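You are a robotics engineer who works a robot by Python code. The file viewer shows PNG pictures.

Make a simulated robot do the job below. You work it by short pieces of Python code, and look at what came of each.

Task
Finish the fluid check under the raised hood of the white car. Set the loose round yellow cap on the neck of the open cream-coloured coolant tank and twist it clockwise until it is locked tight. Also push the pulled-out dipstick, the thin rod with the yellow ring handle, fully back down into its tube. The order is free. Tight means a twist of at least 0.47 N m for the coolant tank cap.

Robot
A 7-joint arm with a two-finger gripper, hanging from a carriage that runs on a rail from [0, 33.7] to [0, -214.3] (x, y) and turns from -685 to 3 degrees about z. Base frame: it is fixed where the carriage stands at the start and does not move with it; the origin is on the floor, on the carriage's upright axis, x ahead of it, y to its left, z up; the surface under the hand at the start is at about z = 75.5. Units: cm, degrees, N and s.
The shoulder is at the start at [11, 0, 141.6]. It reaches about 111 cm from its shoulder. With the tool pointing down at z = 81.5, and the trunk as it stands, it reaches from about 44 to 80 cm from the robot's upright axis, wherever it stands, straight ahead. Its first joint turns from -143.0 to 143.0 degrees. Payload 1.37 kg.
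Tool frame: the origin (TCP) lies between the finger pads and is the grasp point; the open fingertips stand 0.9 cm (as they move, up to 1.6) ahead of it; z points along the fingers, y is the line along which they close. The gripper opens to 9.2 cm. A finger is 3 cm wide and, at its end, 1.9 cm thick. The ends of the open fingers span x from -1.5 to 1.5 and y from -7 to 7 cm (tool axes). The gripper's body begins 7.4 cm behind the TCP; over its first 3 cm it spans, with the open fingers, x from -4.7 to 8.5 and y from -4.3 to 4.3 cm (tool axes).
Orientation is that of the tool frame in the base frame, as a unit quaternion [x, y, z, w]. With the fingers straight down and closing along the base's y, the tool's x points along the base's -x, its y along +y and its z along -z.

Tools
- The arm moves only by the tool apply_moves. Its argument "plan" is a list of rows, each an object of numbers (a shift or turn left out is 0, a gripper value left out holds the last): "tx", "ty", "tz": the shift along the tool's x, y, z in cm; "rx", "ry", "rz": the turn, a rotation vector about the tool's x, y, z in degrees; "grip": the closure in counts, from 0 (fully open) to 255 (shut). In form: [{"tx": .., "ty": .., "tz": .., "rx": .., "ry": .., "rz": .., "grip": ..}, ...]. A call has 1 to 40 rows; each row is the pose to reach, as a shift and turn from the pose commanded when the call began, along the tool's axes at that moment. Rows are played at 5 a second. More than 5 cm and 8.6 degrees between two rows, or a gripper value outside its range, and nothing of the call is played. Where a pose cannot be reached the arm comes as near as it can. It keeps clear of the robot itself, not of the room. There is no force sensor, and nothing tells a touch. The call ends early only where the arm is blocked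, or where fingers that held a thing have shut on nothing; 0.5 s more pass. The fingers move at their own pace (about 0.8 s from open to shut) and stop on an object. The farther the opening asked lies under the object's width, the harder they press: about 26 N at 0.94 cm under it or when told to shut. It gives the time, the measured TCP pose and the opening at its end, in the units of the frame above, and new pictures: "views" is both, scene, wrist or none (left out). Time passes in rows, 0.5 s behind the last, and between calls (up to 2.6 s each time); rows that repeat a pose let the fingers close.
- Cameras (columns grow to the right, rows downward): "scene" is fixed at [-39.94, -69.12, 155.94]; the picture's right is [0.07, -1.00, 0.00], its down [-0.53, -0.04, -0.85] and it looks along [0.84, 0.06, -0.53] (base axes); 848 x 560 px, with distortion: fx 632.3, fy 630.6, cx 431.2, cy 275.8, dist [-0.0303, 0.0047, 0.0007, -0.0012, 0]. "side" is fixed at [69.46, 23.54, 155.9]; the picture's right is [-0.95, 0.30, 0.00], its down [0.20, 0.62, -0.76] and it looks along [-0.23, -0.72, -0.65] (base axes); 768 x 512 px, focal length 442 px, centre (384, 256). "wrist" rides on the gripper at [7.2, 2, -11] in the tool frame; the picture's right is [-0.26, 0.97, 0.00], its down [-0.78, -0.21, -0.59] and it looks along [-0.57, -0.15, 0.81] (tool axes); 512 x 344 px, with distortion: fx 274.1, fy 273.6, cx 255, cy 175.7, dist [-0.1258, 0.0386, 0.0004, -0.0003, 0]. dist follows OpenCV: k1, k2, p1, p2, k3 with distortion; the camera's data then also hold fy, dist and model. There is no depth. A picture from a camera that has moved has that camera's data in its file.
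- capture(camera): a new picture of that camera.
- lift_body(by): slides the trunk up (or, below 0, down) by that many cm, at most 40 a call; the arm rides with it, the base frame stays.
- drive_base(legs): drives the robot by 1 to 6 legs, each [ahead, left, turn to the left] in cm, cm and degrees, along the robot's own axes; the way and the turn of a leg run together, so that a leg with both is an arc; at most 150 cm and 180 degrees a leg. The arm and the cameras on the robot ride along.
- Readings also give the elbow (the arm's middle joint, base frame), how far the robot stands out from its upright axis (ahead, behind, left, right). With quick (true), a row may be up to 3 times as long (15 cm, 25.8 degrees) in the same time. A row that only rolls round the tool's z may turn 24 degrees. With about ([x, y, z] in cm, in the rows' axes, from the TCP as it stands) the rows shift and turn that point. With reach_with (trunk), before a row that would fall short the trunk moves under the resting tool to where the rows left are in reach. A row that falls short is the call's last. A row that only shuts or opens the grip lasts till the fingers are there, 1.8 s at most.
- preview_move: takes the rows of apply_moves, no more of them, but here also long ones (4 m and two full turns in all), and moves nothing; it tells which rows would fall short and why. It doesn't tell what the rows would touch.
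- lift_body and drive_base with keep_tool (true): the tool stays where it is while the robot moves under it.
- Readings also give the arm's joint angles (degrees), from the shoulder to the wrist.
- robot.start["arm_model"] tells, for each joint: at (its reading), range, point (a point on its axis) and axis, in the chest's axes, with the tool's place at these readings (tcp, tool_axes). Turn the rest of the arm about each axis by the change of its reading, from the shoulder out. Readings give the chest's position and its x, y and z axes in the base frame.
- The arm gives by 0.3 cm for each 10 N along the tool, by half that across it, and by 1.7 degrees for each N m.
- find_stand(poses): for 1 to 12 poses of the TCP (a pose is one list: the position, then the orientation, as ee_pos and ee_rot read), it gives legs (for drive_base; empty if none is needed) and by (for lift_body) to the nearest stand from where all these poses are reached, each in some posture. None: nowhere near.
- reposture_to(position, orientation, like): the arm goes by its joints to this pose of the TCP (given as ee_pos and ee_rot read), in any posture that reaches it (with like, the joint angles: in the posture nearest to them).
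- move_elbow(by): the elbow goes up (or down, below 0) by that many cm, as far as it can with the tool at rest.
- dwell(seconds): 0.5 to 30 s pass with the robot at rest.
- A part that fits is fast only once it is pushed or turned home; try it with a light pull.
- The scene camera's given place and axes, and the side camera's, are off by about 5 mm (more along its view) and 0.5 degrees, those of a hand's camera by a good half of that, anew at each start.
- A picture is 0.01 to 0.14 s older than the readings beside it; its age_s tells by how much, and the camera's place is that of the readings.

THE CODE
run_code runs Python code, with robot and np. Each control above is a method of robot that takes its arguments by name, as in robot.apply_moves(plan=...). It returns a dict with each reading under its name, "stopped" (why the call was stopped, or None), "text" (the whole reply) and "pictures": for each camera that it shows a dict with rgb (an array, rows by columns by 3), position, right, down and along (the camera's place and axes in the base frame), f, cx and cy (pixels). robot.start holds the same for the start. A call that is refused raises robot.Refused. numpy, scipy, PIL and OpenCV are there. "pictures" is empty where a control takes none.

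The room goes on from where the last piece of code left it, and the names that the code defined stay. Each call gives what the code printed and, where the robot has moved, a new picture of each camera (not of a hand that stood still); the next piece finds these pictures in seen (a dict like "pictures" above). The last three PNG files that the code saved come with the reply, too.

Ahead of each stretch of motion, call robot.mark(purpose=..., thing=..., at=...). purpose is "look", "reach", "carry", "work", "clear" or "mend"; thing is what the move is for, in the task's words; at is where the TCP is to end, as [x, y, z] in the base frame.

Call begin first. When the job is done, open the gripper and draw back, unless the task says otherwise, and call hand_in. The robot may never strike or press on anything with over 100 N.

Request:
begin()

```text
The code runs in /workdir/runs/start0.
time_s: 0.0
ee_pos: [14.55, -64.89, 117.65]
ee_rot: [0.0, 1.0, 0.0, 0.0]
grip_width: 9.2
joint angles: [44.2, 37.4, 26.5, 3.9, -20.0, -39.3, -104.7]
elbow: [20.36, -43.19, 139.67]
trunk travel left (down, up): [-24.8, 33.3]
robot x, y, heading: [0.22, -0.31, 0.0]
stands out: [35.0, 14.0, 10.9, 72.0]
chest position: [-0.07, -0.16, 133.06]
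chest axes: [[1.0, 0.0, 0.0], [0.0, 1.0, 0.0], [0.0, 0.0, 1.0]]
at 0 s; pictures: scene, wrist, side
```

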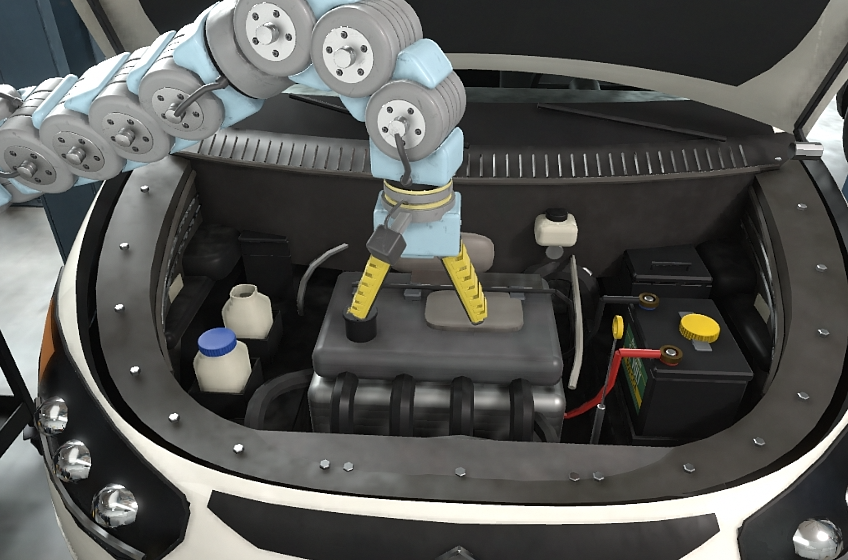

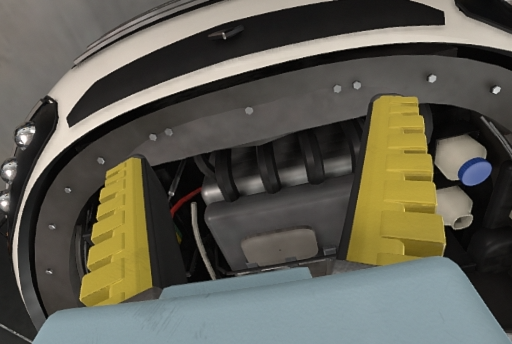

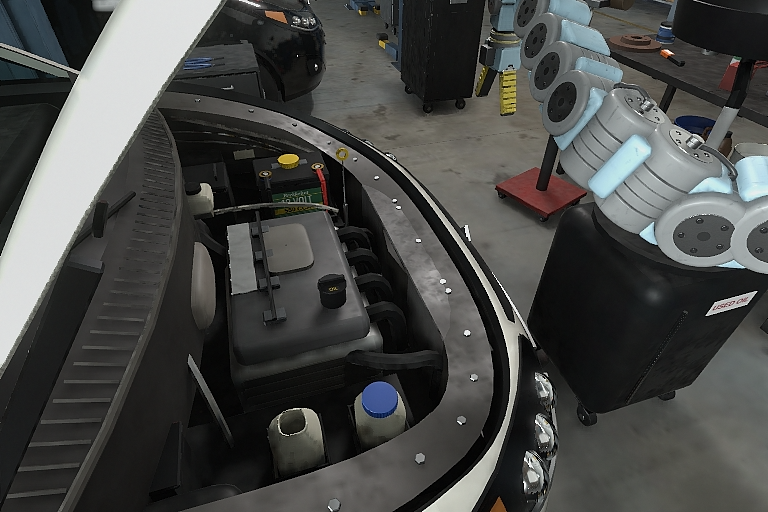

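```python
import json, pprint
s=robot.start
for k,v in s.items():
    if k=='pictures':
        for c,p in v.items():
            print(c,{kk:(vv if kk!='rgb' else vv.shape) for kk,vv in p.items()})
    else: print(k,':',v)
from PIL import Image
def crop(p,box,sc,name):
    im=Image.fromarray(p['rgb']).crop(box); im=im.resize((im.width*sc,im.height*sc),Image.BICUBIC); im.save(name)
P0=s['pictures']
crop(P0['scene'],(560,270,780,460),5,'a.png')
crop(P0['scene'],(170,260,310,410),6,'b.png')
crop(P0['side'],(240,130,380,250),7,'c.png')
```

```text
stopped : None
text : time_s: 0.0
ee_pos: [14.55, -64.89, 117.65]
ee_rot: [0.0, 1.0, 0.0, 0.0]
grip_width: 9.2
joint angles: [44.2, 37.4, 26.5, 3.9, -20.0, -39.3, -104.7]
elbow: [20.36, -43.19, 139.67]
trunk travel left (down, up): [-24.8, 33.3]
robot x, y, heading: [0.22, -0.31, 0.0]
stands out: [35.0, 14.0, 10.9, 72.0]
chest position: [-0.07, -0.16, 133.06]
chest axes: [[1.0, 0.0, 0.0], [0.0, 1.0, 0.0], [0.0, 0.0, 1.0]]
time_s : 0.0
ee_pos : [14.55, -64.89, 117.65]
ee_rot : [0.0, 1.0, 0.0, 0.0]
grip_width : 9.2
joint angles : [44.2, 37.4, 26.5, 3.9, -20.0, -39.3, -104.7]
elbow : [20.36, -43.19, 139.67]
trunk travel left (down, up) : [-24.8, 33.3]
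robot x, y, heading : [0.22, -0.31, 0.0]
stands out : [35.0, 14.0, 10.9, 72.0]
chest position : [-0.07, -0.16, 133.06]
chest axes : [[1.0, 0.0, 0.0], [0.0, 1.0, 0.0], [0.0, 0.0, 1.0]]
scene {'position': array([-39.94, -69.12, 155.94]), 'right': array([ 0.0688, -0.9976,  0.    ]), 'down': array([-0.5315, -0.0367, -0.8462]), 'along': array([ 0.8442,  0.0582, -0.5328]), 'f': 632.3, 'cx': 431.2, 'cy': 275.8, 'fy': 630.6, 'dist': array([-0.0303,  0.0047,  0.0007, -0.0012,  0.    ]), 'model': 'radial', 'age_s': 0.113, 'rgb': (560, 848, 3)}
wrist {'position': array([  7.31, -62.88, 128.76]), 'right': array([ 2.612e-01,  9.653e-01, -8.000e-04]), 'down': array([ 0.7802, -0.2106,  0.589 ]), 'along': array([ 0.5684, -0.1544, -0.8081]), 'f': 274.1, 'cx': 255.0, 'cy': 175.7, 'fy': 273.6, 'dist': array([-0.1258,  0.0386,  0.0004, -0.0003,  0.    ]), 'model': 'radial', 'age_s': 0.017, 'rgb': (344, 512, 3)}
side {'position': array([ 69.46,  23.54, 155.9 ]), 'right': array([-0.953 ,  0.3031,  0.    ]), 'down': array([ 0.1973,  0.6204, -0.759 ]), 'along': array([-0.23  , -0.7233, -0.6511]), 'f': 441.7, 'cx': 384.0, 'cy': 256.0, 'age_s': 0.118, 'rgb': (512, 768, 3)}
arm_model : {'at': [44.18, 37.41, 26.48, 3.9, -20.01, -39.32, -104.7], 'range': [[-141.0, 141.0], [-24.0, 37.0], [-36.0, 36.0], [-17.0, 37.0], [-164.0, 164.0], [-39.0, 39.0], [-172.0, 172.0]], 'point': [[11.0, 0.0, 8.5], [18.69, -7.47, -7.2], [25.15, -17.99, -2.31], [20.16, -43.25, 6.42], [18.64, -49.08, 9.61], [14.48, -64.93, 5.85], [14.48, -64.93, -0.15]], 'axis': [[0.0, 0.0, -1.0], [-2.0907, -2.1515, 0.0], [0.5425, -0.5272, -1.8514], [-3.7988, 0.3322, -1.2078], [-0.2237, -0.8546, 0.4686], [-2.902, 0.7604, 0.0011], [-0.0003, 0.0003, -1.0]], 'slides': [False, False, False, False, False, False, False], 'tcp': [14.48, -64.92, -15.45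], 'tool_axes': [[-1.0, -0.0002, 0.0003], [-0.0002, 1.0, 0.0003], [-0.0003, 0.0003, -1.0]]}
at 0 s; pictures: a.png, b.png, c.png
```

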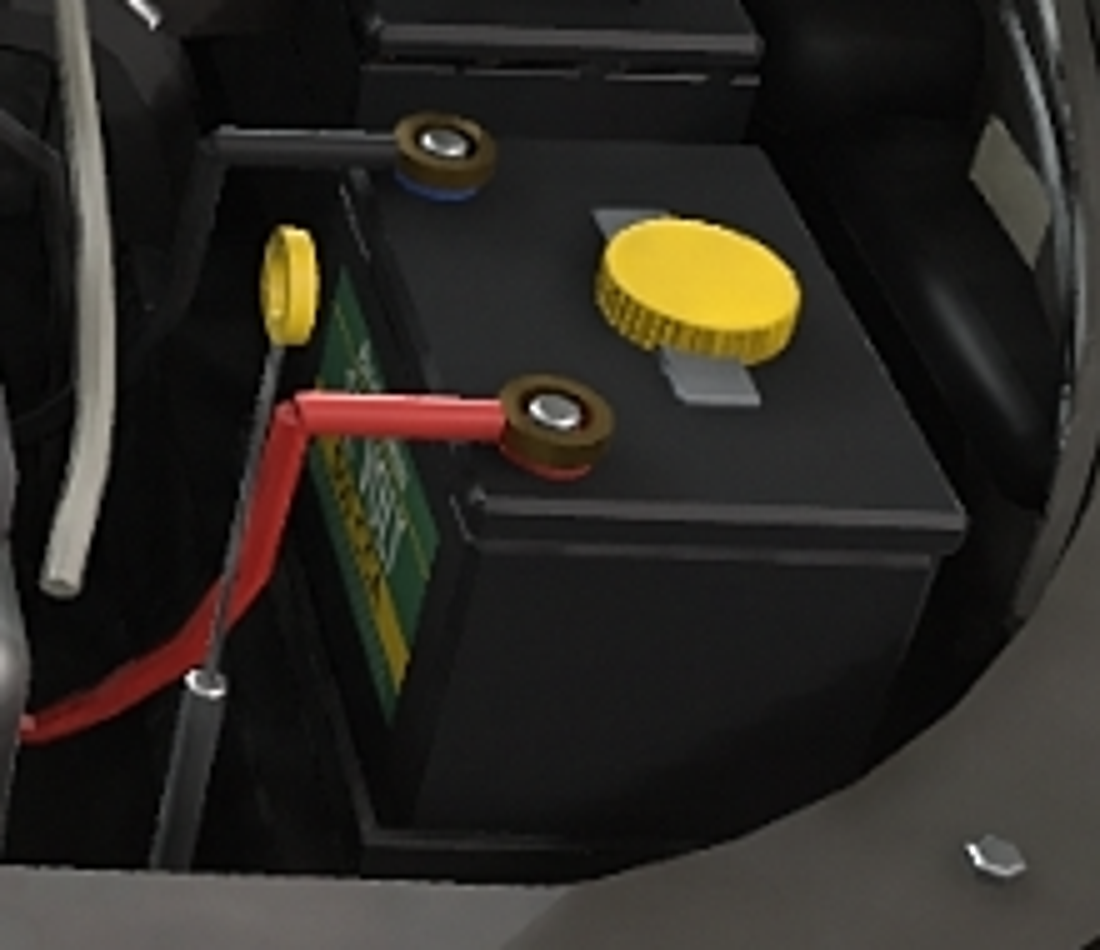

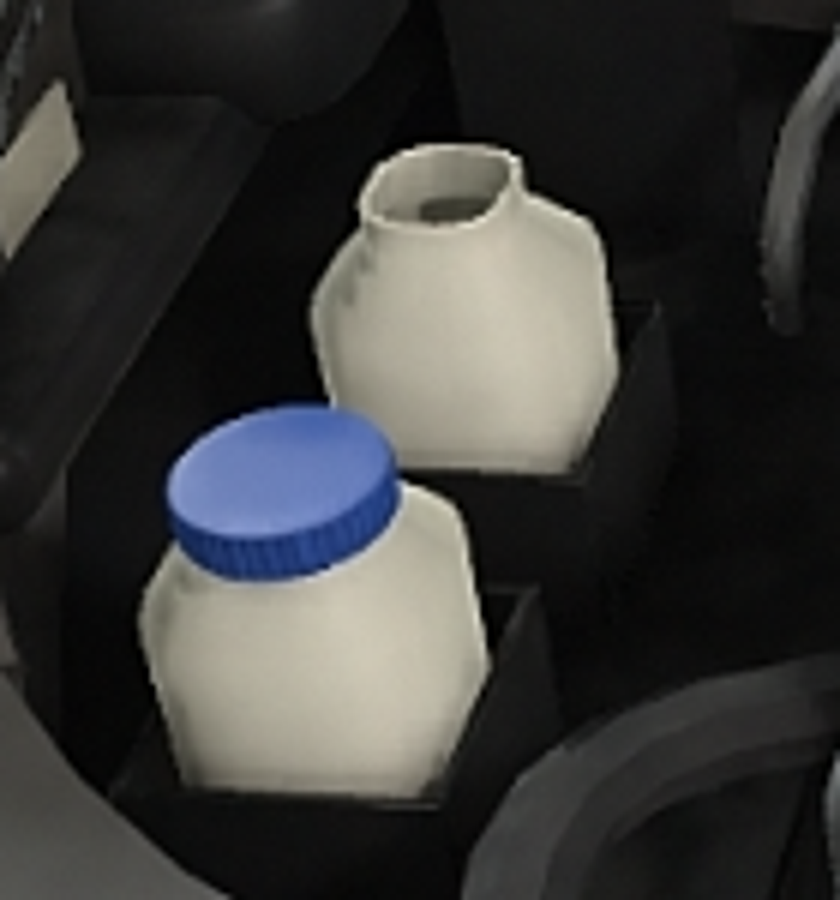

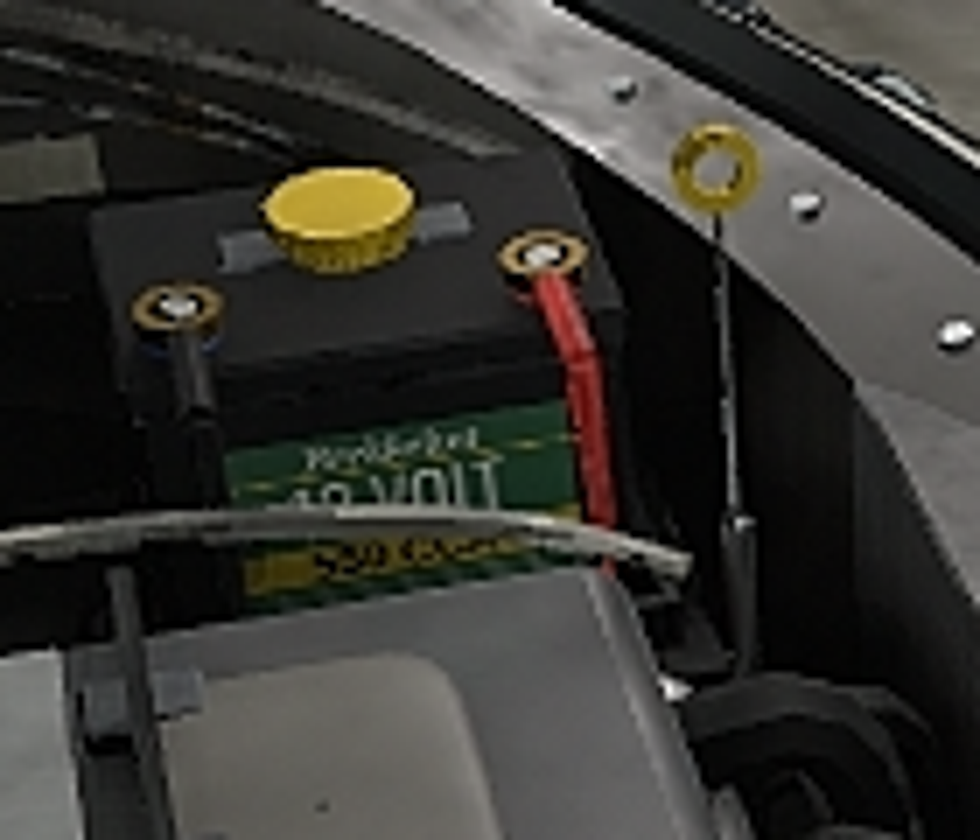

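```python
import cv2
from scipy.spatial.transform import Rotation as Rot
from scipy.optimize import least_squares
def Kof(p): return np.array([[p['f'],0,p['cx']],[0,p.get('fy',p['f']),p['cy']],[0,0,1.]])
def Dof(p): return np.array(p.get('dist',np.zeros(5)),float)
def Rof(p): return np.array([p['right'],p['down'],p['along']],float)
def ray(p,uv):
    n=cv2.undistortPointsIter(np.array([[uv]],float),Kof(p),Dof(p),None,None,(3,100,1e-9))[0,0]
    d=Rof(p).T@np.array([n[0],n[1],1.]); return np.array(p['position'],float),d/np.linalg.norm(d)
def proj(p,X):
    X=np.atleast_2d(np.array(X,float)); c=(X-p['position'])@Rof(p).T
    return cv2.projectPoints(c,np.zeros(3),np.zeros(3),Kof(p),Dof(p))[0][:,0]
def tri(obs):
    A=np.zeros((3,3));b=np.zeros(3);rs=[ray(p,uv) for p,uv in obs]
    for o,d in rs:
        M=np.eye(3)-np.outer(d,d);A+=M;b+=M@o
    X=np.linalg.solve(A,b)
    return X.round(2),[round(float(np.linalg.norm(np.cross(X-o,d))),2) for o,d in rs]
def onz(p,uv,z):
    o,d=ray(p,uv); return o+d*(z-o[2])/d[2]
def cp(box,sc,x,y): return (box[0]+(x+.5)/sc-.5, box[1]+(y+.5)/sc-.5)
S,D,W=P0['scene'],P0['side'],P0['wrist']
A=(560,270);B=(170,260);C=(240,130)
print('cap top',tri([(S,cp(A,5,701,274)),(D,cp(C,7,339,203))]))
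print('ring',tri([(S,cp(A,5,290,285)),(D,cp(C,7,716,168))]))
print('tube top',tri([(S,cp(A,5,206,683)),(D,cp(C,7,739,523))]))
print('term+',tri([(S,cp(A,5,553,409)),(D,cp(C,7,543,252))]))
print('term-',tri([(S,cp(A,5,443,141)),(D,cp(C,7,177,303))]))
crop(D,(250,360,430,490),6,'a.png')
crop(W,(410,110,512,250),7,'b.png')
```

```text
cap top (array([  59.64, -113.54,   84.33]), [0.03, 0.03])
ring (array([ 45.23, -93.99,  93.61]), [0.02, 0.02])
tube top (array([ 45.31, -93.84,  75.68]), [0.0, 0.0])
term+ (array([  51.21, -105.94,   84.24]), [0.04, 0.04])
term- (array([  68.01, -105.64,   84.57]), [0.1, 0.1])
at 0 s; pictures: a.png, b.png
```

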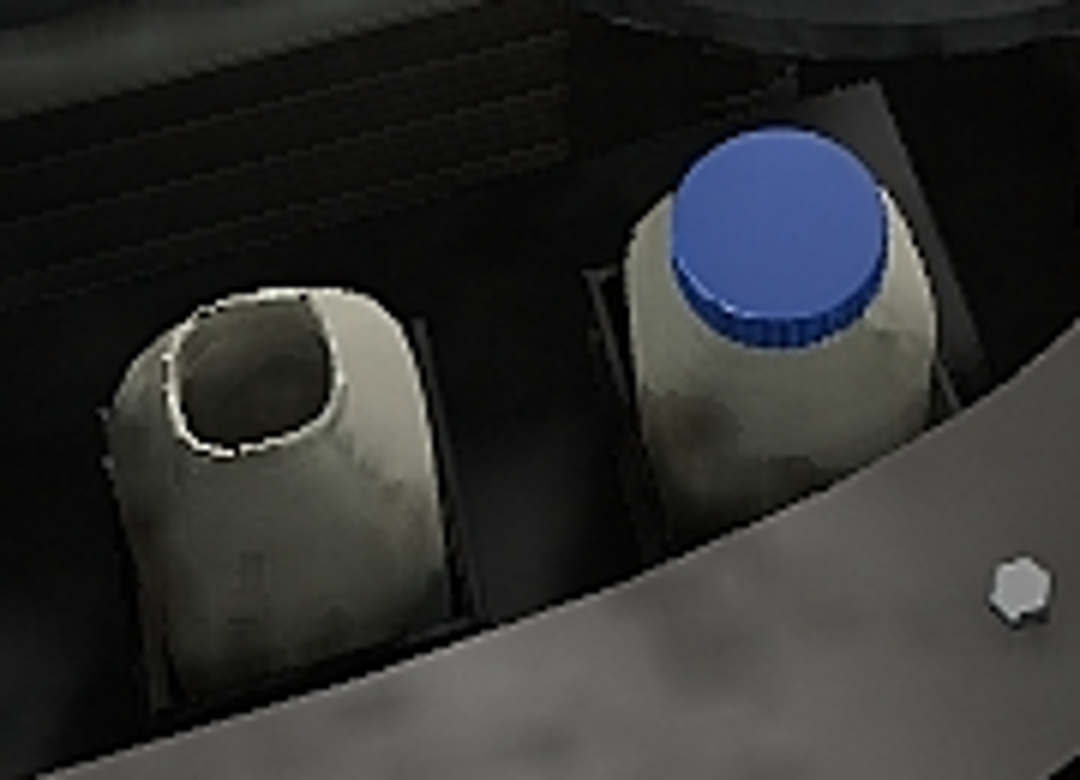

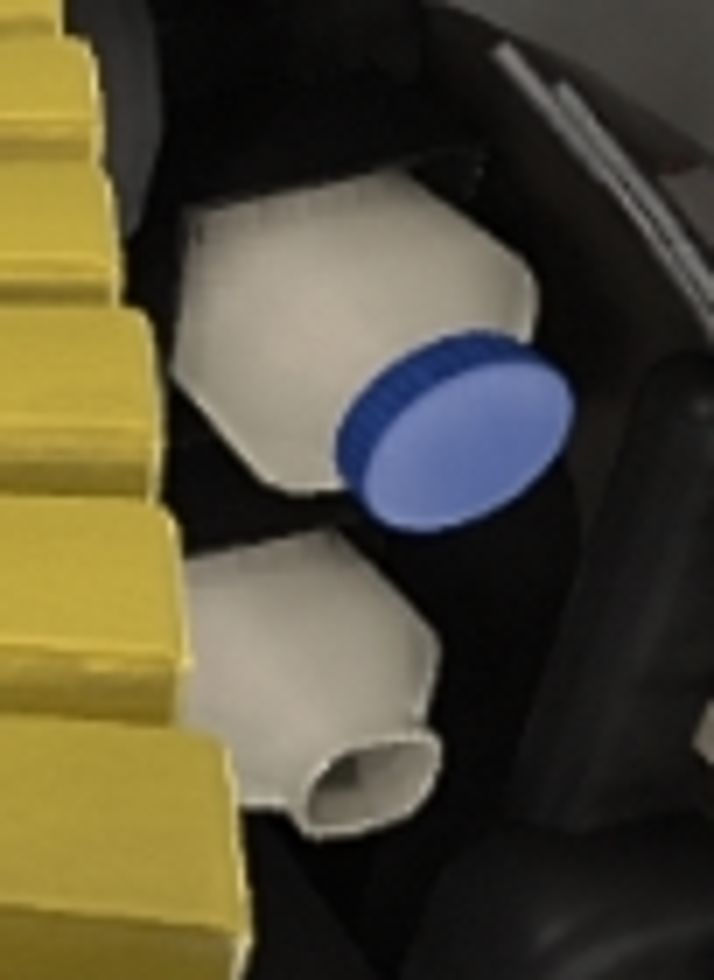

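```python
E=(250,360);F=(410,110)
nS=cp(B,6,441,187);nD=cp(E,6,254,372);nW=cp(F,7,370,785)
bS=cp(B,6,282,471);bD=cp(E,6,778,222);bW=cp(F,7,468,446)
for nm,(a,b,c) in dict(neck=(nS,nD,nW),blue=(bS,bD,bW)).items():
    print(nm,tri([(S,a),(D,b)]),tri([(W,c),(D,b)]),tri([(S,a),(D,b),(W,c)]))
# sizes
print('yellow S',[onz(S,cp(A,5,*q),84.33).round(2) for q in [(602,262),(800,290),(680,219),(725,329)]])
print('yellow D',[onz(D,cp(C,7,*q),84.33).round(2) for q in [(263,207),(415,198),(335,167),(342,240)]])
print('blue D',[onz(D,cp(E,6,*q),80).round(2) for q in [(671,228),(885,218),(775,127),(783,317)]])
print('neck D',[onz(D,cp(E,6,*q),79).round(2) for q in [(165,380),(342,370),(250,290),(255,453)]])
for nm,p in (('a',S),('b',D)):
    im=(255*(p['rgb']/255.)**0.55).astype(np.uint8); Image.fromarray(im).resize((im.shape[1]*2,im.shape[0]*2),Image.BICUBIC).save(nm+'.png')
```

```text
neck (array([ 72.46, -20.7 ,  79.97]), [0.76, 0.76]) (array([ 72.62, -21.37,  79.39]), [0.46, 0.46]) (array([ 72.45, -20.89,  79.56]), [0.83, 0.81, 0.43])
blue (array([ 55.66, -20.87,  79.83]), [0.75, 0.75]) (array([ 55.61, -21.35,  79.45]), [0.57, 0.57]) (array([ 55.5 , -20.95,  79.56]), [0.69, 0.88, 0.4])
yellow S [array([  60.23, -109.97,   84.33]), array([  58.91, -117.06,   84.33]), array([  63.32, -113.79,   84.33]), array([  56.25, -113.47,   84.33])]
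yellow D [array([  63.15, -114.19,   84.33]), array([  56.09, -112.87,   84.33]), array([  59.29, -117.18,   84.33]), array([  60.03, -109.84,   84.33])]
blue D [array([ 59.44, -22.28,  80.  ]), array([ 52.8 , -20.54,  80.  ]), array([ 55.17, -24.84,  80.  ]), array([ 56.94, -18.23,  80.  ])]
neck D [array([ 75.63, -22.56,  79.  ]), array([ 70.35, -21.23,  79.  ]), array([ 72.66, -24.82,  79.  ]), array([ 73.33, -19.36,  79.  ])]
at 0 s; pictures: a.png, b.png
```

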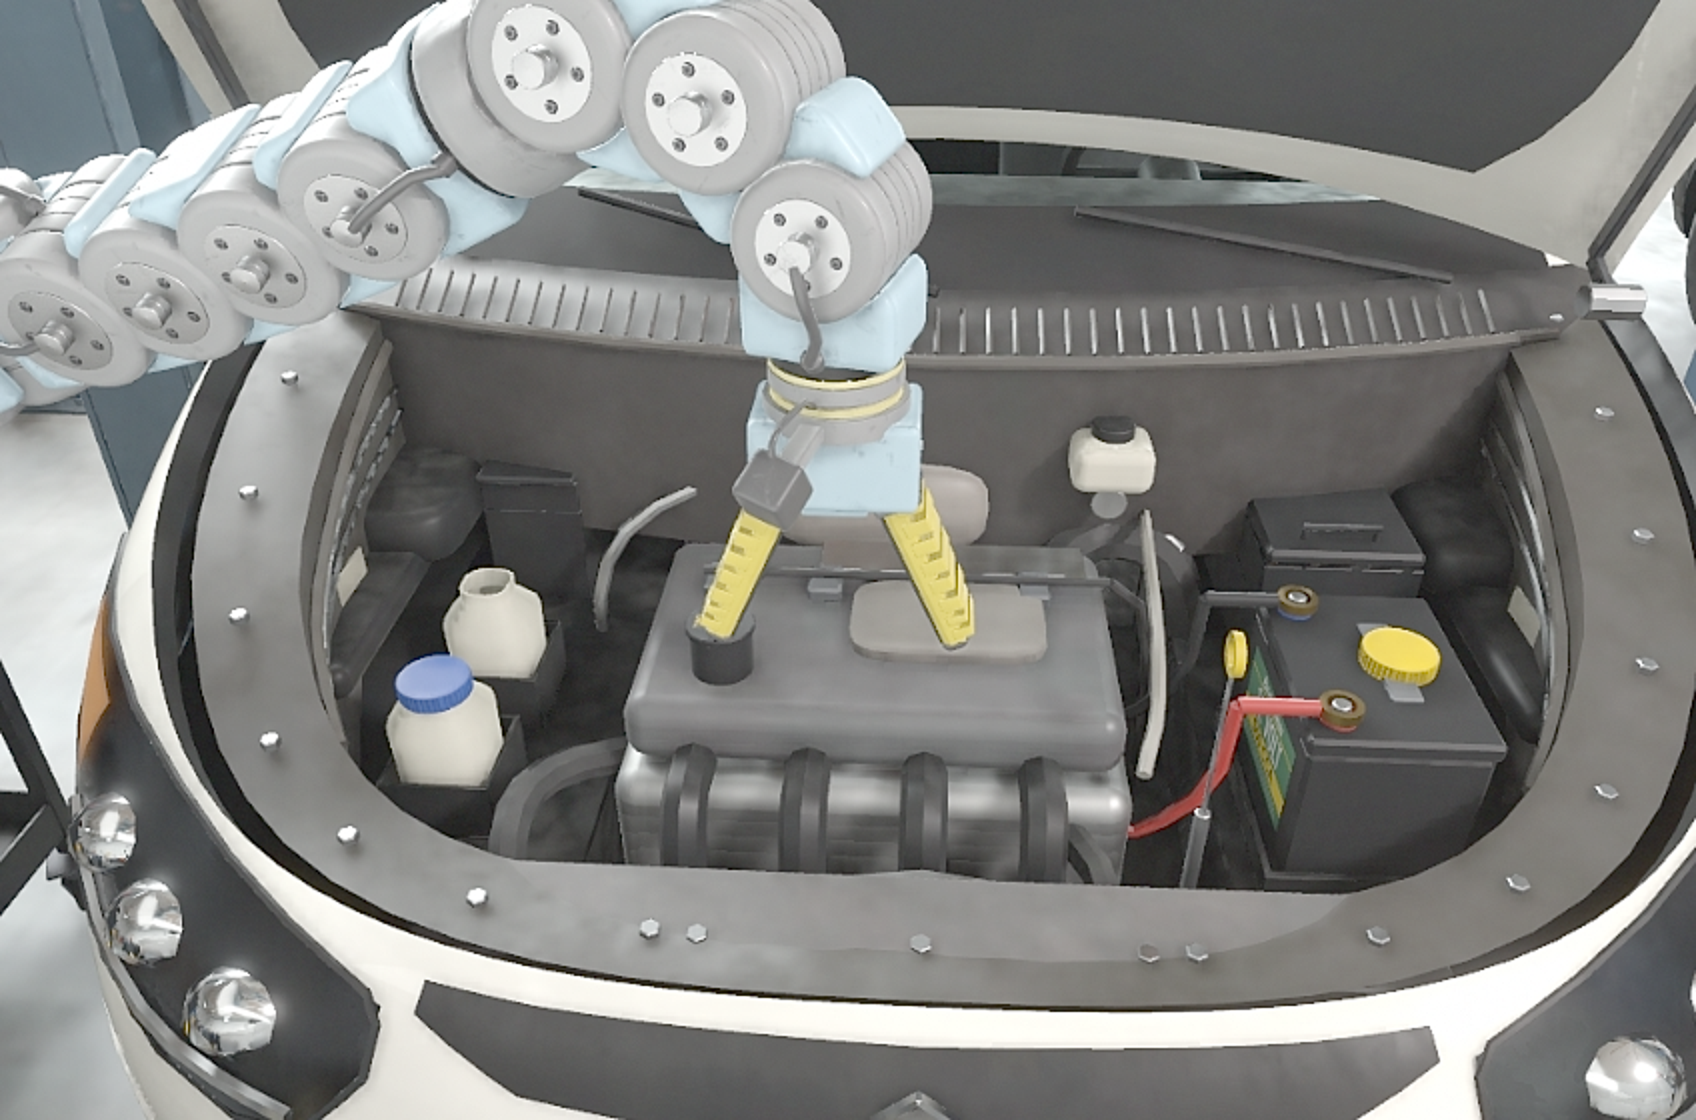

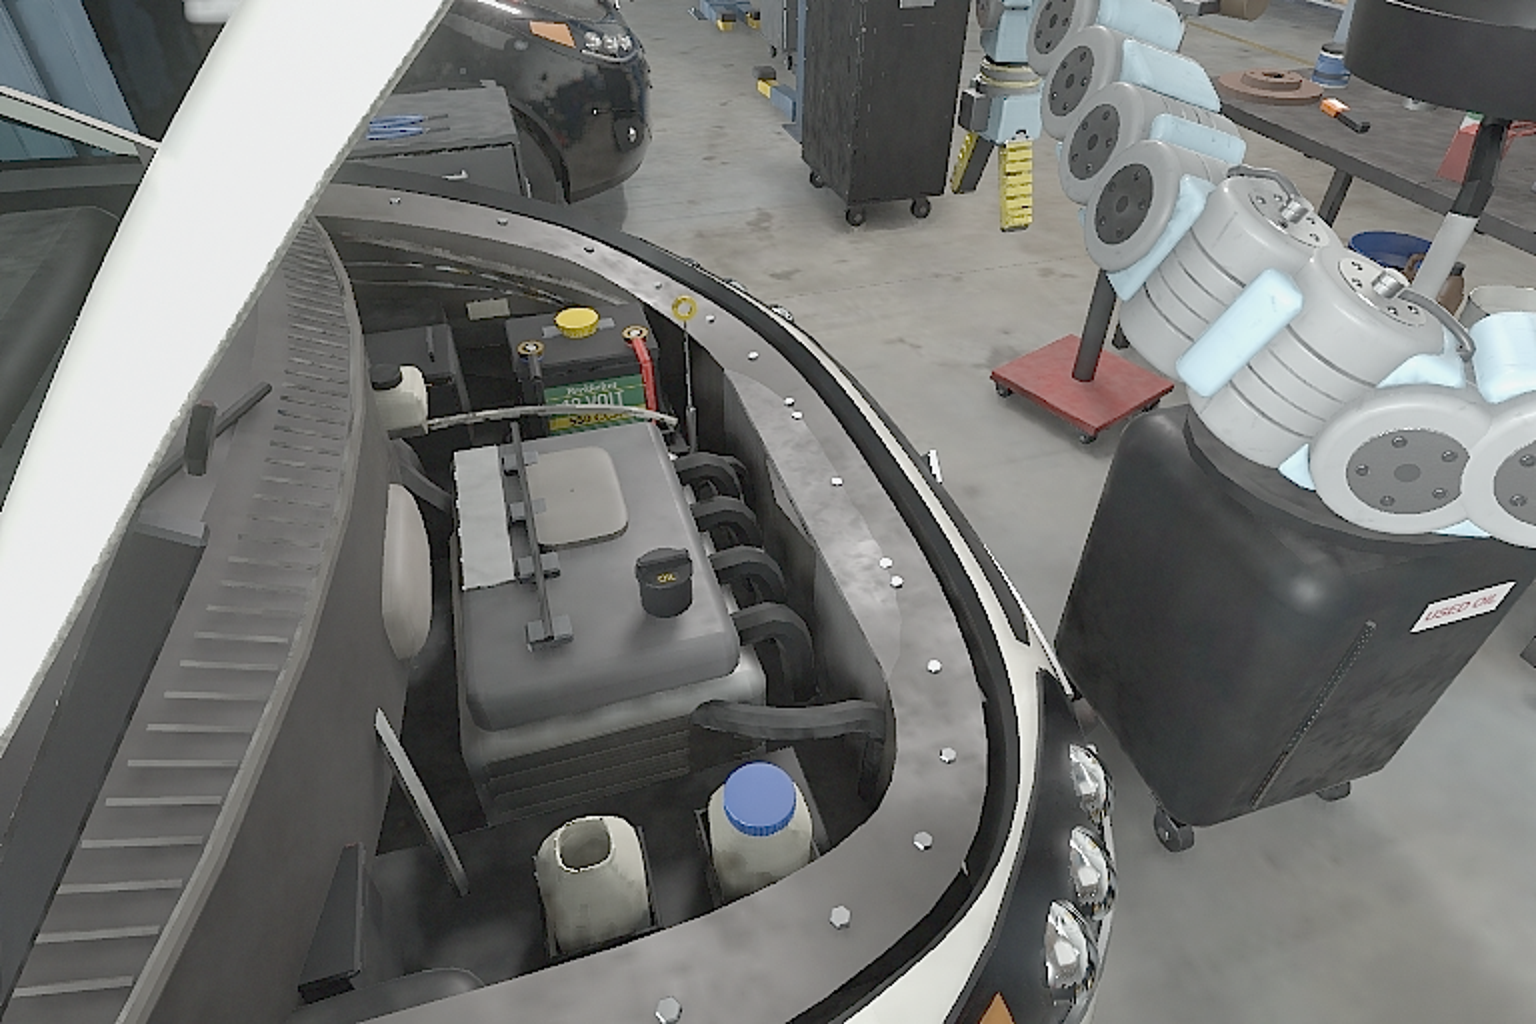

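```python
from PIL import ImageDraw
bS2=[(248,492),(237,614),(269,740),(347,833),(477,896),(650,928),(697,933),(920,943),(1148,953),(1197,951),(1378,935),(1518,883),(1606,791),(1646,663),(1642,534),(1604,412)]
bD2=[(668,1010),(839,916),(923,840),(947,754),(934,666),(896,580),(885,563),(837,481),(797,415),(790,401),(753,355),(710,318),(658,286),(589,249),(502,221),(395,201)]
boS=[cp((0,0),2,*q) for q in bS2]; boD=[cp((0,0),2,*q) for q in bD2]
boW=[None,None,None,(497,90),(432,78),(357,85),(337,88),(249,110),(168,131),(153,136),(100,160),(67,189),(51,227),(50,271),None,None]
def sheet(rows,name,h=9,sc=10):
    n=max(len(r[1]) for r in rows); per=8; nl=(n+per-1)//per
    w=(2*h+1)*sc
    out=Image.new('RGB',(per*w,w*len(rows)*nl)); dr=ImageDraw.Draw(out)
    for ri,(p,pts) in enumerate(rows):
        im=Image.fromarray(p['rgb'])
        for i,q in enumerate(pts):
            if q is None: continue
            x,y=int(round(q[0])),int(round(q[1]))
            t=im.crop((x-h,y-h,x+h+1,y+h+1)).resize((w,w),Image.BICUBIC)
            ox,oy=(i%per)*w,(ri*nl+i//per)*w
            out.paste(t,(ox,oy)); cx=ox+(q[0]-x+h+.5)*sc; cy=oy+(q[1]-y+h+.5)*sc
            dr.line((cx-5,cy,cx+5,cy),fill='red');dr.line((cx,cy-5,cx,cy+5),fill='red'); dr.text((ox+2,oy+2),str(i),fill='yellow')
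    out.save(name)
sheet([(S,boS),(D,boD),(W,boW)],'a.png')
for a,b in zip(boS,boD): print(tri([(S,a),(D,b)]))
crop(S,(335,230,505,340),7,'b.png')
crop(D,(460,40,540,130),10,'c.png')
```

```text
(array([68.21,  0.55, 92.95]), [1.02, 1.02])
(array([54.07, -4.04, 87.7 ]), [1.03, 1.03])
(array([ 43.18, -10.76,  81.72]), [0.9, 0.9])
(array([ 35.67, -20.31,  78.28]), [0.81, 0.81])
(array([ 31.12, -32.69,  76.36]), [0.6, 0.6])
(array([ 29.36, -47.43,  75.69]), [0.52, 0.52])
(array([ 29.33, -51.18,  75.34]), [0.42, 0.42])
(array([ 29.3 , -69.15,  75.49]), [0.27, 0.27])
(array([ 29.36, -87.21,  75.44]), [0.11, 0.11])
(array([ 29.36, -90.97,  75.83]), [0.01, 0.01])
(array([  31.24, -105.53,   76.57]), [0.01, 0.01])
(array([  35.76, -117.66,   78.33]), [0.09, 0.09])
(array([  43.28, -126.71,   81.73]), [0.35, 0.35])
(array([  54.18, -133.08,   87.57]), [0.24, 0.24])
(array([  68.31, -137.33,   92.85]), [0.16, 0.16])
(array([  85.23, -139.27,   97.78]), [0.21, 0.21])
at 0 s; pictures: a.png, b.png, c.png
```

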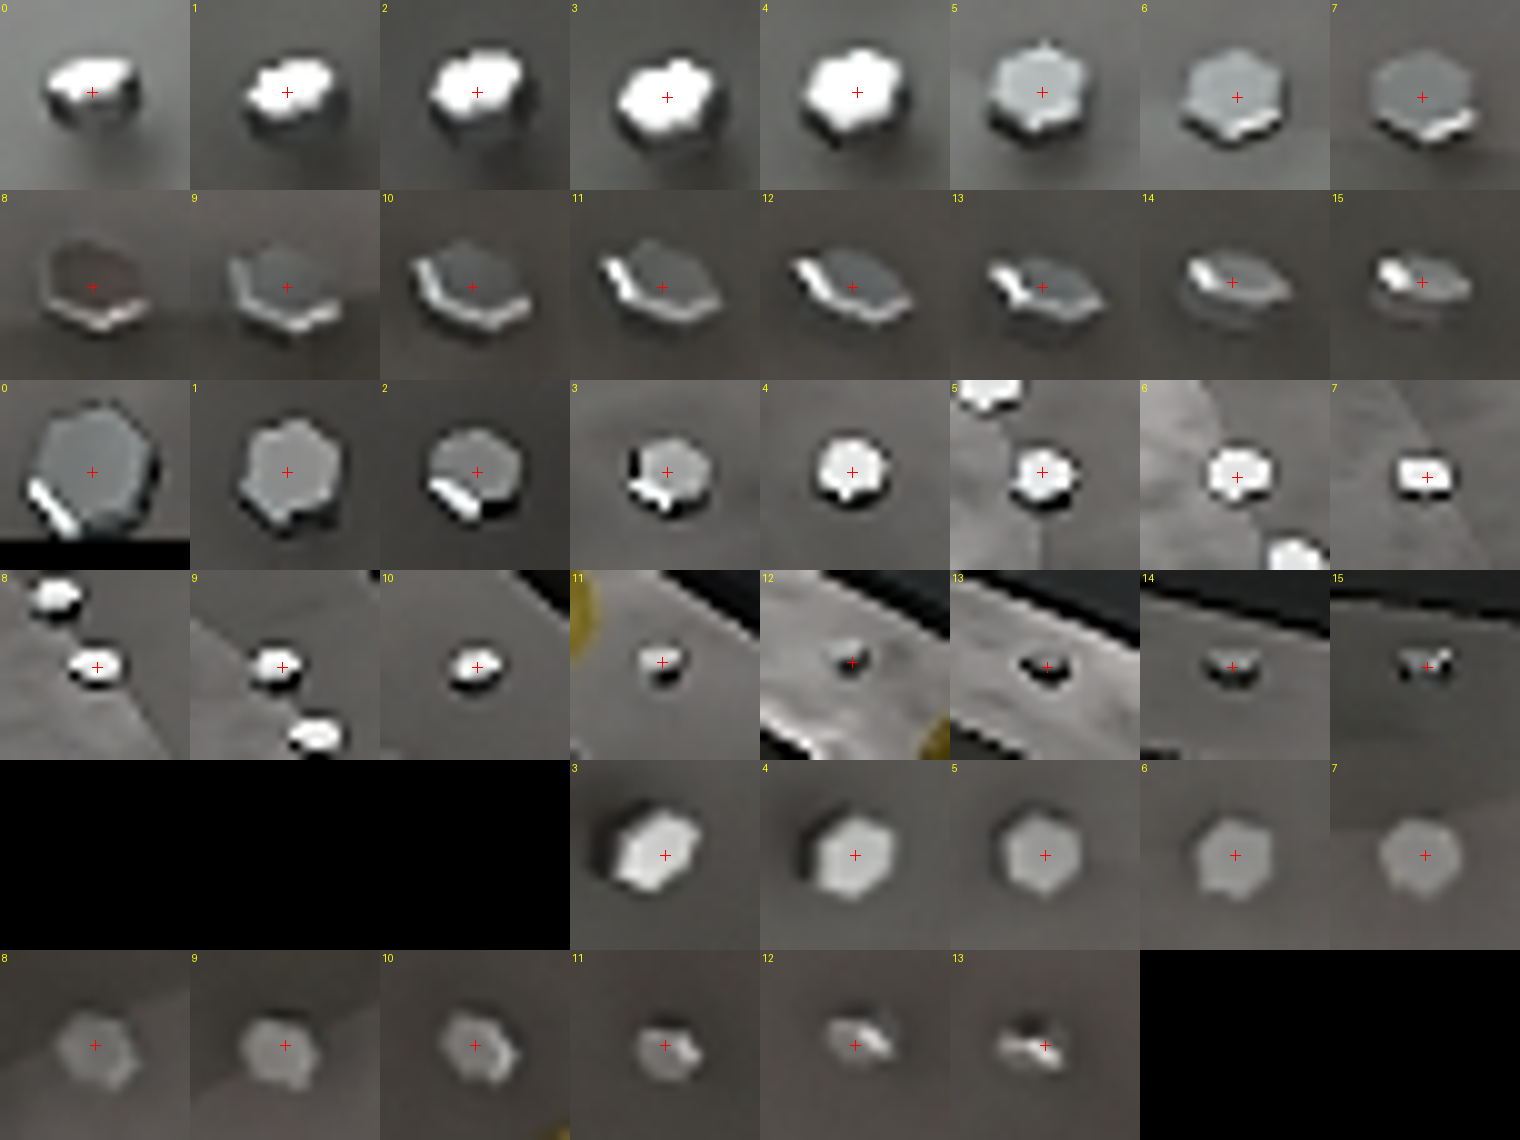

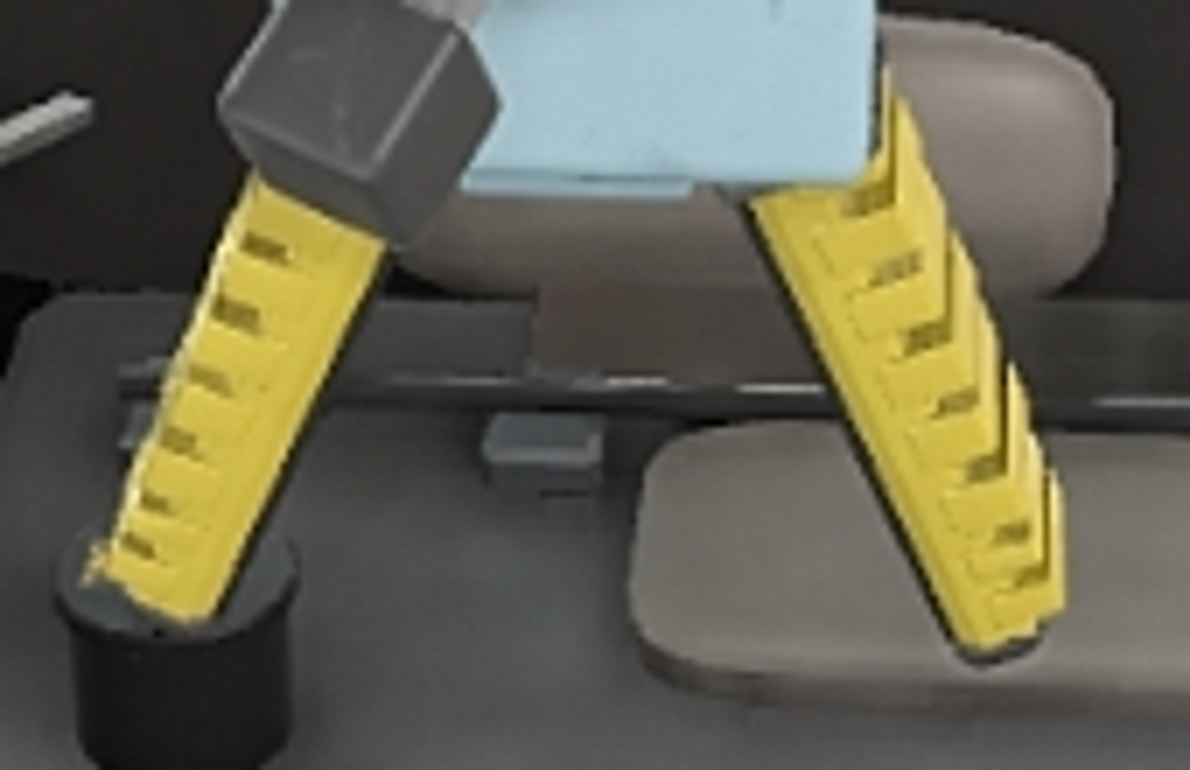

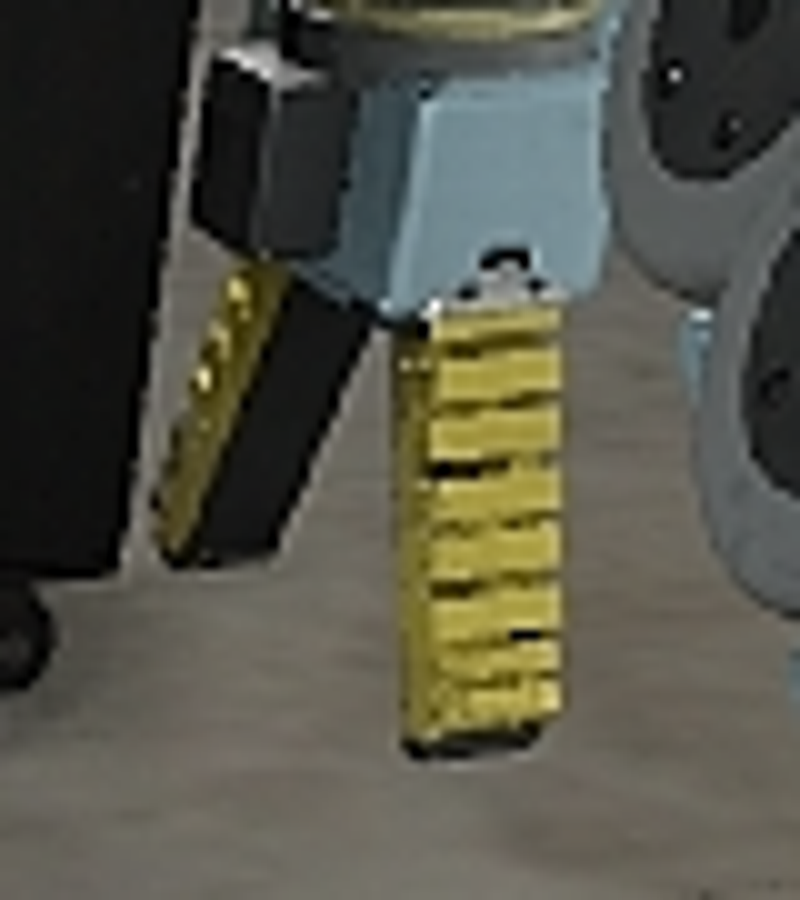

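```python
# top-face centres read off the contact sheet
def fromsheet(q,i,ri,xy,h=9,sc=10,nl=2):
    w=(2*h+1)*sc; ox,oy=(i%8)*w,(ri*nl+i//8)*w
    return (int(round(q[0]))-h+(xy[0]-ox)/sc-.5, int(round(q[1]))-h+(xy[1]-oy)/sc-.5)
sS=[(91,78),(290,85),(477,82),(666,95),(853,88),(1040,85),(1233,87),(1421,87),(95,276),(290,279),(476,278),(668,277),(858,279),(1051,282),(1240,274),(1426,276)]
sD=[(95,463),(293,465),(478,465),(674,468),(852,466),(1043,473),(1239,472),(1424,475),(96,665),(276,664),(477,665),(661,659),(849,655),(1046,660),(1232,661),(1425,659)]
sW=[None,None,None,(658,851),(856,857),(1043,854),(1235,858),(1420,856),(94,1049),(277,1050),(472,1050),(662,1052),(853,1044),(1030,1053),None,None]
OBS={}  # name -> list of (picture key, uv, sigma)
PIC={'S':('scene',S),'D':('side',D),'W0':('wrist',W)}
for i in range(16):
    o=[('S',fromsheet(boS[i],i,0,sS[i]),.4),('D',fromsheet(boD[i],i,1,sD[i]),.4)]
    if sW[i]: o.append(('W0',fromsheet(boW[i],i,2,sW[i]),.4))
    OBS['b%d'%i]=o
OBS['cap']=[('S',cp(A,5,701,274),.4),('D',cp(C,7,339,203),.4)]
OBS['ring']=[('S',cp(A,5,290,285),.4),('D',cp(C,7,716,168),.4)]
OBS['tube']=[('S',cp(A,5,206,683),.4),('D',cp(C,7,739,523),.6)]
OBS['t+']=[('S',cp(A,5,553,409),.4),('D',cp(C,7,543,252),.5)]
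OBS['t-']=[('S',cp(A,5,443,141),.4),('D',cp(C,7,177,303),.5)]
OBS['neck']=[('S',nS,.4),('D',nD,.4),('W0',nW,.4)]
OBS['blue']=[('S',bS,.4),('D',bD,.4),('W0',bW,.4)]
def adj(p,d):
    q=dict(p); R=Rof(p); U,_,Vt=np.linalg.svd(R); R=U@Vt
    q['position']=p['position']+R.T@d[:3]
    R2=Rot.from_rotvec(np.radians(d[3:6])).as_matrix()@R
    q['right'],q['down'],q['along']=R2; return q
def BA(verbose=True):
    names=list(OBS); wk=[k for k in PIC if PIC[k][0]=='wrist']
    X0=np.array([tri([(PIC[k][1],uv) for k,uv,_ in OBS[n]])[0] for n in names])
    nc=18+6*len(wk)
    def cams(x):
        c={}
        for k,(t,p) in PIC.items():
            if t=='scene': c[k]=adj(p,x[0:6])
            elif t=='side': c[k]=adj(p,x[6:12])
            else: j=18+6*wk.index(k); c[k]=adj(p,x[12:18]+x[j:j+6])
        return c
    sg=np.array([.35,.35,.6,.35,.35,.35]*2+[.2,.2,.3,.2,.2,.2]+[.05,.05,.05,.06,.06,.06]*len(wk))
    def res(x):
        c=cams(x); X=x[nc:].reshape(-1,3); r=[x[:nc]/sg]
        for n,Xi in zip(names,X):
            for k,uv,s_ in OBS[n]: r.append((proj(c[k],Xi)[0]-uv)/s_)
        return np.concatenate(r)
    r=least_squares(res,np.r_[np.zeros(nc),X0.ravel()],loss='soft_l1',f_scale=2)
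    x=r.x; cov=np.linalg.inv(r.jac.T@r.jac); sd=np.sqrt(np.diag(cov))
    c=cams(x); PT=dict(zip(names,x[nc:].reshape(-1,3)))
    if verbose:
        print('cost',r.cost); print(x[:nc].reshape(-1,6).round(2))
        for j,n in enumerate(names): print(n,PT[n].round(2),sd[nc+3*j:nc+3*j+3].round(2),[(k,round(float(np.linalg.norm(proj(c[k],PT[n])[0]-uv)),1)) for k,uv,_ in OBS[n]])
    return x,c,PT
xb,CAM,PT=BA()
Sc,Dc=CAM['S'],CAM['D']
def ony(p,uv,y):
    o,d=ray(p,uv); return (o+d*(y-o[1])/d[1]).round(1)
for y in (0,5,10):
    print('hood edge side',y,[ony(Dc,q,y) for q in [(0,375),(70,250),(160,105),(225,0)]])
    print('hood edge scene',y,[ony(Sc,q,y) for q in [(105,55),(72,0)]],[ony(Sc,q,-138-y) for q in [(808,135),(847,70)]])
```

```text
cost 10.804435171730473
[[ 0.1  -0.05 -0.2   0.14 -0.58 -0.36]
 [ 0.4  -0.13 -0.43 -0.32 -0.28  0.47]
 [ 0.02  0.04  0.35  0.13  0.05 -0.05]
 [ 0.    0.    0.01  0.01  0.   -0.  ]]
b0 [67.85 -0.36 93.02] [0.4  0.39 0.38] [('S', 0.0), ('D', 0.0)]
b1 [53.48 -4.95 87.92] [0.36 0.37 0.36] [('S', 0.3), ('D', 0.2)]
b2 [ 42.51 -11.61  82.2 ] [0.34 0.35 0.37] [('S', 0.1), ('D', 0.1)]
b3 [ 34.76 -21.13  78.82] [0.32 0.32 0.37] [('S', 0.0), ('D', 0.0), ('W0', 0.0)]
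b4 [ 30.19 -33.49  77.03] [0.31 0.29 0.39] [('S', 0.1), ('D', 0.0), ('W0', 0.1)]
b5 [ 28.39 -48.16  76.35] [0.31 0.27 0.4 ] [('S', 0.1), ('D', 0.1), ('W0', 0.2)]
b6 [ 28.27 -51.96  76.16] [0.31 0.26 0.41] [('S', 0.2), ('D', 0.2), ('W0', 0.2)]
b7 [ 28.26 -69.92  76.22] [0.32 0.27 0.43] [('S', 0.2), ('D', 0.1), ('W0', 0.2)]
b8 [ 28.24 -87.97  76.2 ] [0.33 0.32 0.46] [('S', 0.1), ('D', 0.1), ('W0', 0.1)]
b9 [ 28.31 -91.77  76.5 ] [0.33 0.34 0.47] [('S', 0.2), ('D', 0.0), ('W0', 0.3)]
b10 [  30.07 -106.31   77.25] [0.35 0.41 0.49] [('S', 0.2), ('D', 0.1), ('W0', 0.3)]
b11 [  34.57 -118.56   78.94] [0.38 0.47 0.5 ] [('S', 0.1), ('D', 0.1), ('W0', 0.2)]
b12 [  42.2  -127.89   82.32] [0.41 0.52 0.5 ] [('S', 0.1), ('D', 0.6), ('W0', 0.2)]
b13 [  53.19 -134.53   87.83] [0.44 0.56 0.49] [('S', 0.1), ('D', 0.1), ('W0', 0.2)]
b14 [  67.49 -139.04   92.96] [0.5  0.58 0.49] [('S', 0.1), ('D', 0.1)]
b15 [  84.74 -141.31   97.71] [0.56 0.61 0.5 ] [('S', 0.0), ('D', 0.0)]
cap [  58.67 -114.81   84.38] [0.44 0.46 0.47] [('S', 0.0), ('D', 0.1)]
ring [ 44.19 -95.    93.9 ] [0.36 0.34 0.39] [('S', 0.0), ('D', 0.1)]
tube [ 44.21 -94.84  76.05] [0.4  0.37 0.49] [('S', 0.1), ('D', 0.5)]
t+ [  50.14 -107.02   84.4 ] [0.41 0.41 0.46] [('S', 0.1), ('D', 0.4)]
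t- [  67.13 -106.99   84.47] [0.47 0.43 0.47] [('S', 0.1), ('D', 0.4)]
neck [ 71.94 -21.75  79.66] [0.43 0.35 0.41] [('S', 0.2), ('D', 0.2), ('W0', 0.1)]
blue [ 54.93 -21.8   79.86] [0.37 0.33 0.38] [('S', 0.3), ('D', 0.1), ('W0', 0.2)]
hood edge side 0 [array([ 87.9,   0. , 131.2]), array([ 80.2,   0. , 140.1]), array([ 73.2,   0. , 147.7]), array([ 69.1,   0. , 152.1])]
hood edge scene 0 [array([ 79.9,   0. , 127.9]), array([ 74. ,   0. , 138.7])] [array([  85.1, -138. ,  113.1]), array([  79.2, -138. ,  127.5])]
hood edge side 5 [array([ 84. ,   5. , 136.5]), array([ 77.9,   5. , 143.5]), array([ 72.3,   5. , 149.5]), array([ 69.1,   5. , 153. ])]
hood edge scene 5 [array([ 88.5,   5. , 125.8]), array([ 82.2,   5. , 137.4])] [array([  94.2, -143. ,  109.9]), array([  87.9, -143. ,  125.4])]
hood edge side 10 [array([ 80. ,  10. , 141.7]), array([ 75.6,  10. , 146.9]), array([ 71.5,  10. , 151.3]), array([ 69.1,  10. , 153.9])]
hood edge scene 10 [array([ 97.2,  10. , 123.8]), array([ 90.4,  10. , 136.2])] [array([ 103.3, -148. ,  106.8]), array([  96.5, -148. ,  123.4])]
at 0 s; pictures: none, as the robot has not moved
```

```python
L=6.82
def rx(a): return Rot.from_rotvec([np.radians(a),0,0]).as_matrix()
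def ry(a): return Rot.from_rotvec([0,np.radians(a),0]).as_matrix()
def rz(a): return Rot.from_rotvec([0,0,np.radians(a)]).as_matrix()
RD=np.diag([-1.,1,-1])
def fk(q):
    p=np.array([11.,0,0]);R=rz(-q[0]);pts=[p.copy()];dn=np.array([0,0,-1.])
    for M,n,last in ((ry(-q[1]),3,L),(rx(-q[2]),2,L),(ry(-q[3]),4,L),(rz(-q[4]),1,6.1),(ry(-q[5]),3,6.0),(rz(-q[6]),1,15.3)):
        for i in range(n):
            R=R@M; p=p+R@dn*(last if i==n-1 else L); pts.append(p.copy())
    return p,R@RD,np.array(pts)
p,R,pts=fk(s['arm_model']['at']);print(p.round(2),R.round(3));print(pts.round(2))
def Ryaw(a): return rz(a)@RD
def quat(R): return [float(v) for v in Rot.from_matrix(R).as_quat()]
def pose(p,a): return [*map(float,p),*quat(Ryaw(a))]
g1=[pose((45.2,-94,101),0),pose((45.2,-94,80),0),pose((59.6,-113.5,84),0),pose((59.6,-113.5,96),0)]
g2=[pose((72.5,-21,96),160),pose((72.5,-21,79),160)]
for g in (g1,g2,g1+g2): print(robot.find_stand(poses=g)['text'])
```

```text
[ 14.48 -64.94 -15.45] [[-1.    -0.001 -0.   ]
 [-0.001  1.     0.001]
 [ 0.     0.001 -1.   ]]
[[ 11.     0.     0.  ]
 [ 13.97  -2.89  -5.42]
 [ 18.69  -7.47  -7.2 ]
 [ 23.22 -11.87  -4.62]
 [ 25.15 -17.99  -2.31]
 [ 24.09 -24.55  -0.76]
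 [ 22.9  -30.96   1.22]
 [ 21.59 -37.21   3.62]
 [ 20.17 -43.27   6.42]
 [ 18.64 -49.1    9.61]
 [ 17.28 -54.31  12.47]
 [ 15.59 -60.78  11.13]
 [ 14.49 -64.96   5.85]
 [ 14.49 -64.95  -0.15]
 [ 14.48 -64.94 -15.45]]
legs: [[0.01, -82.49, 0.0]]
by: 10.0
legs: []
by: -10.0
legs: None
by: None
at 0 s; pictures: scene, wrist, side
```

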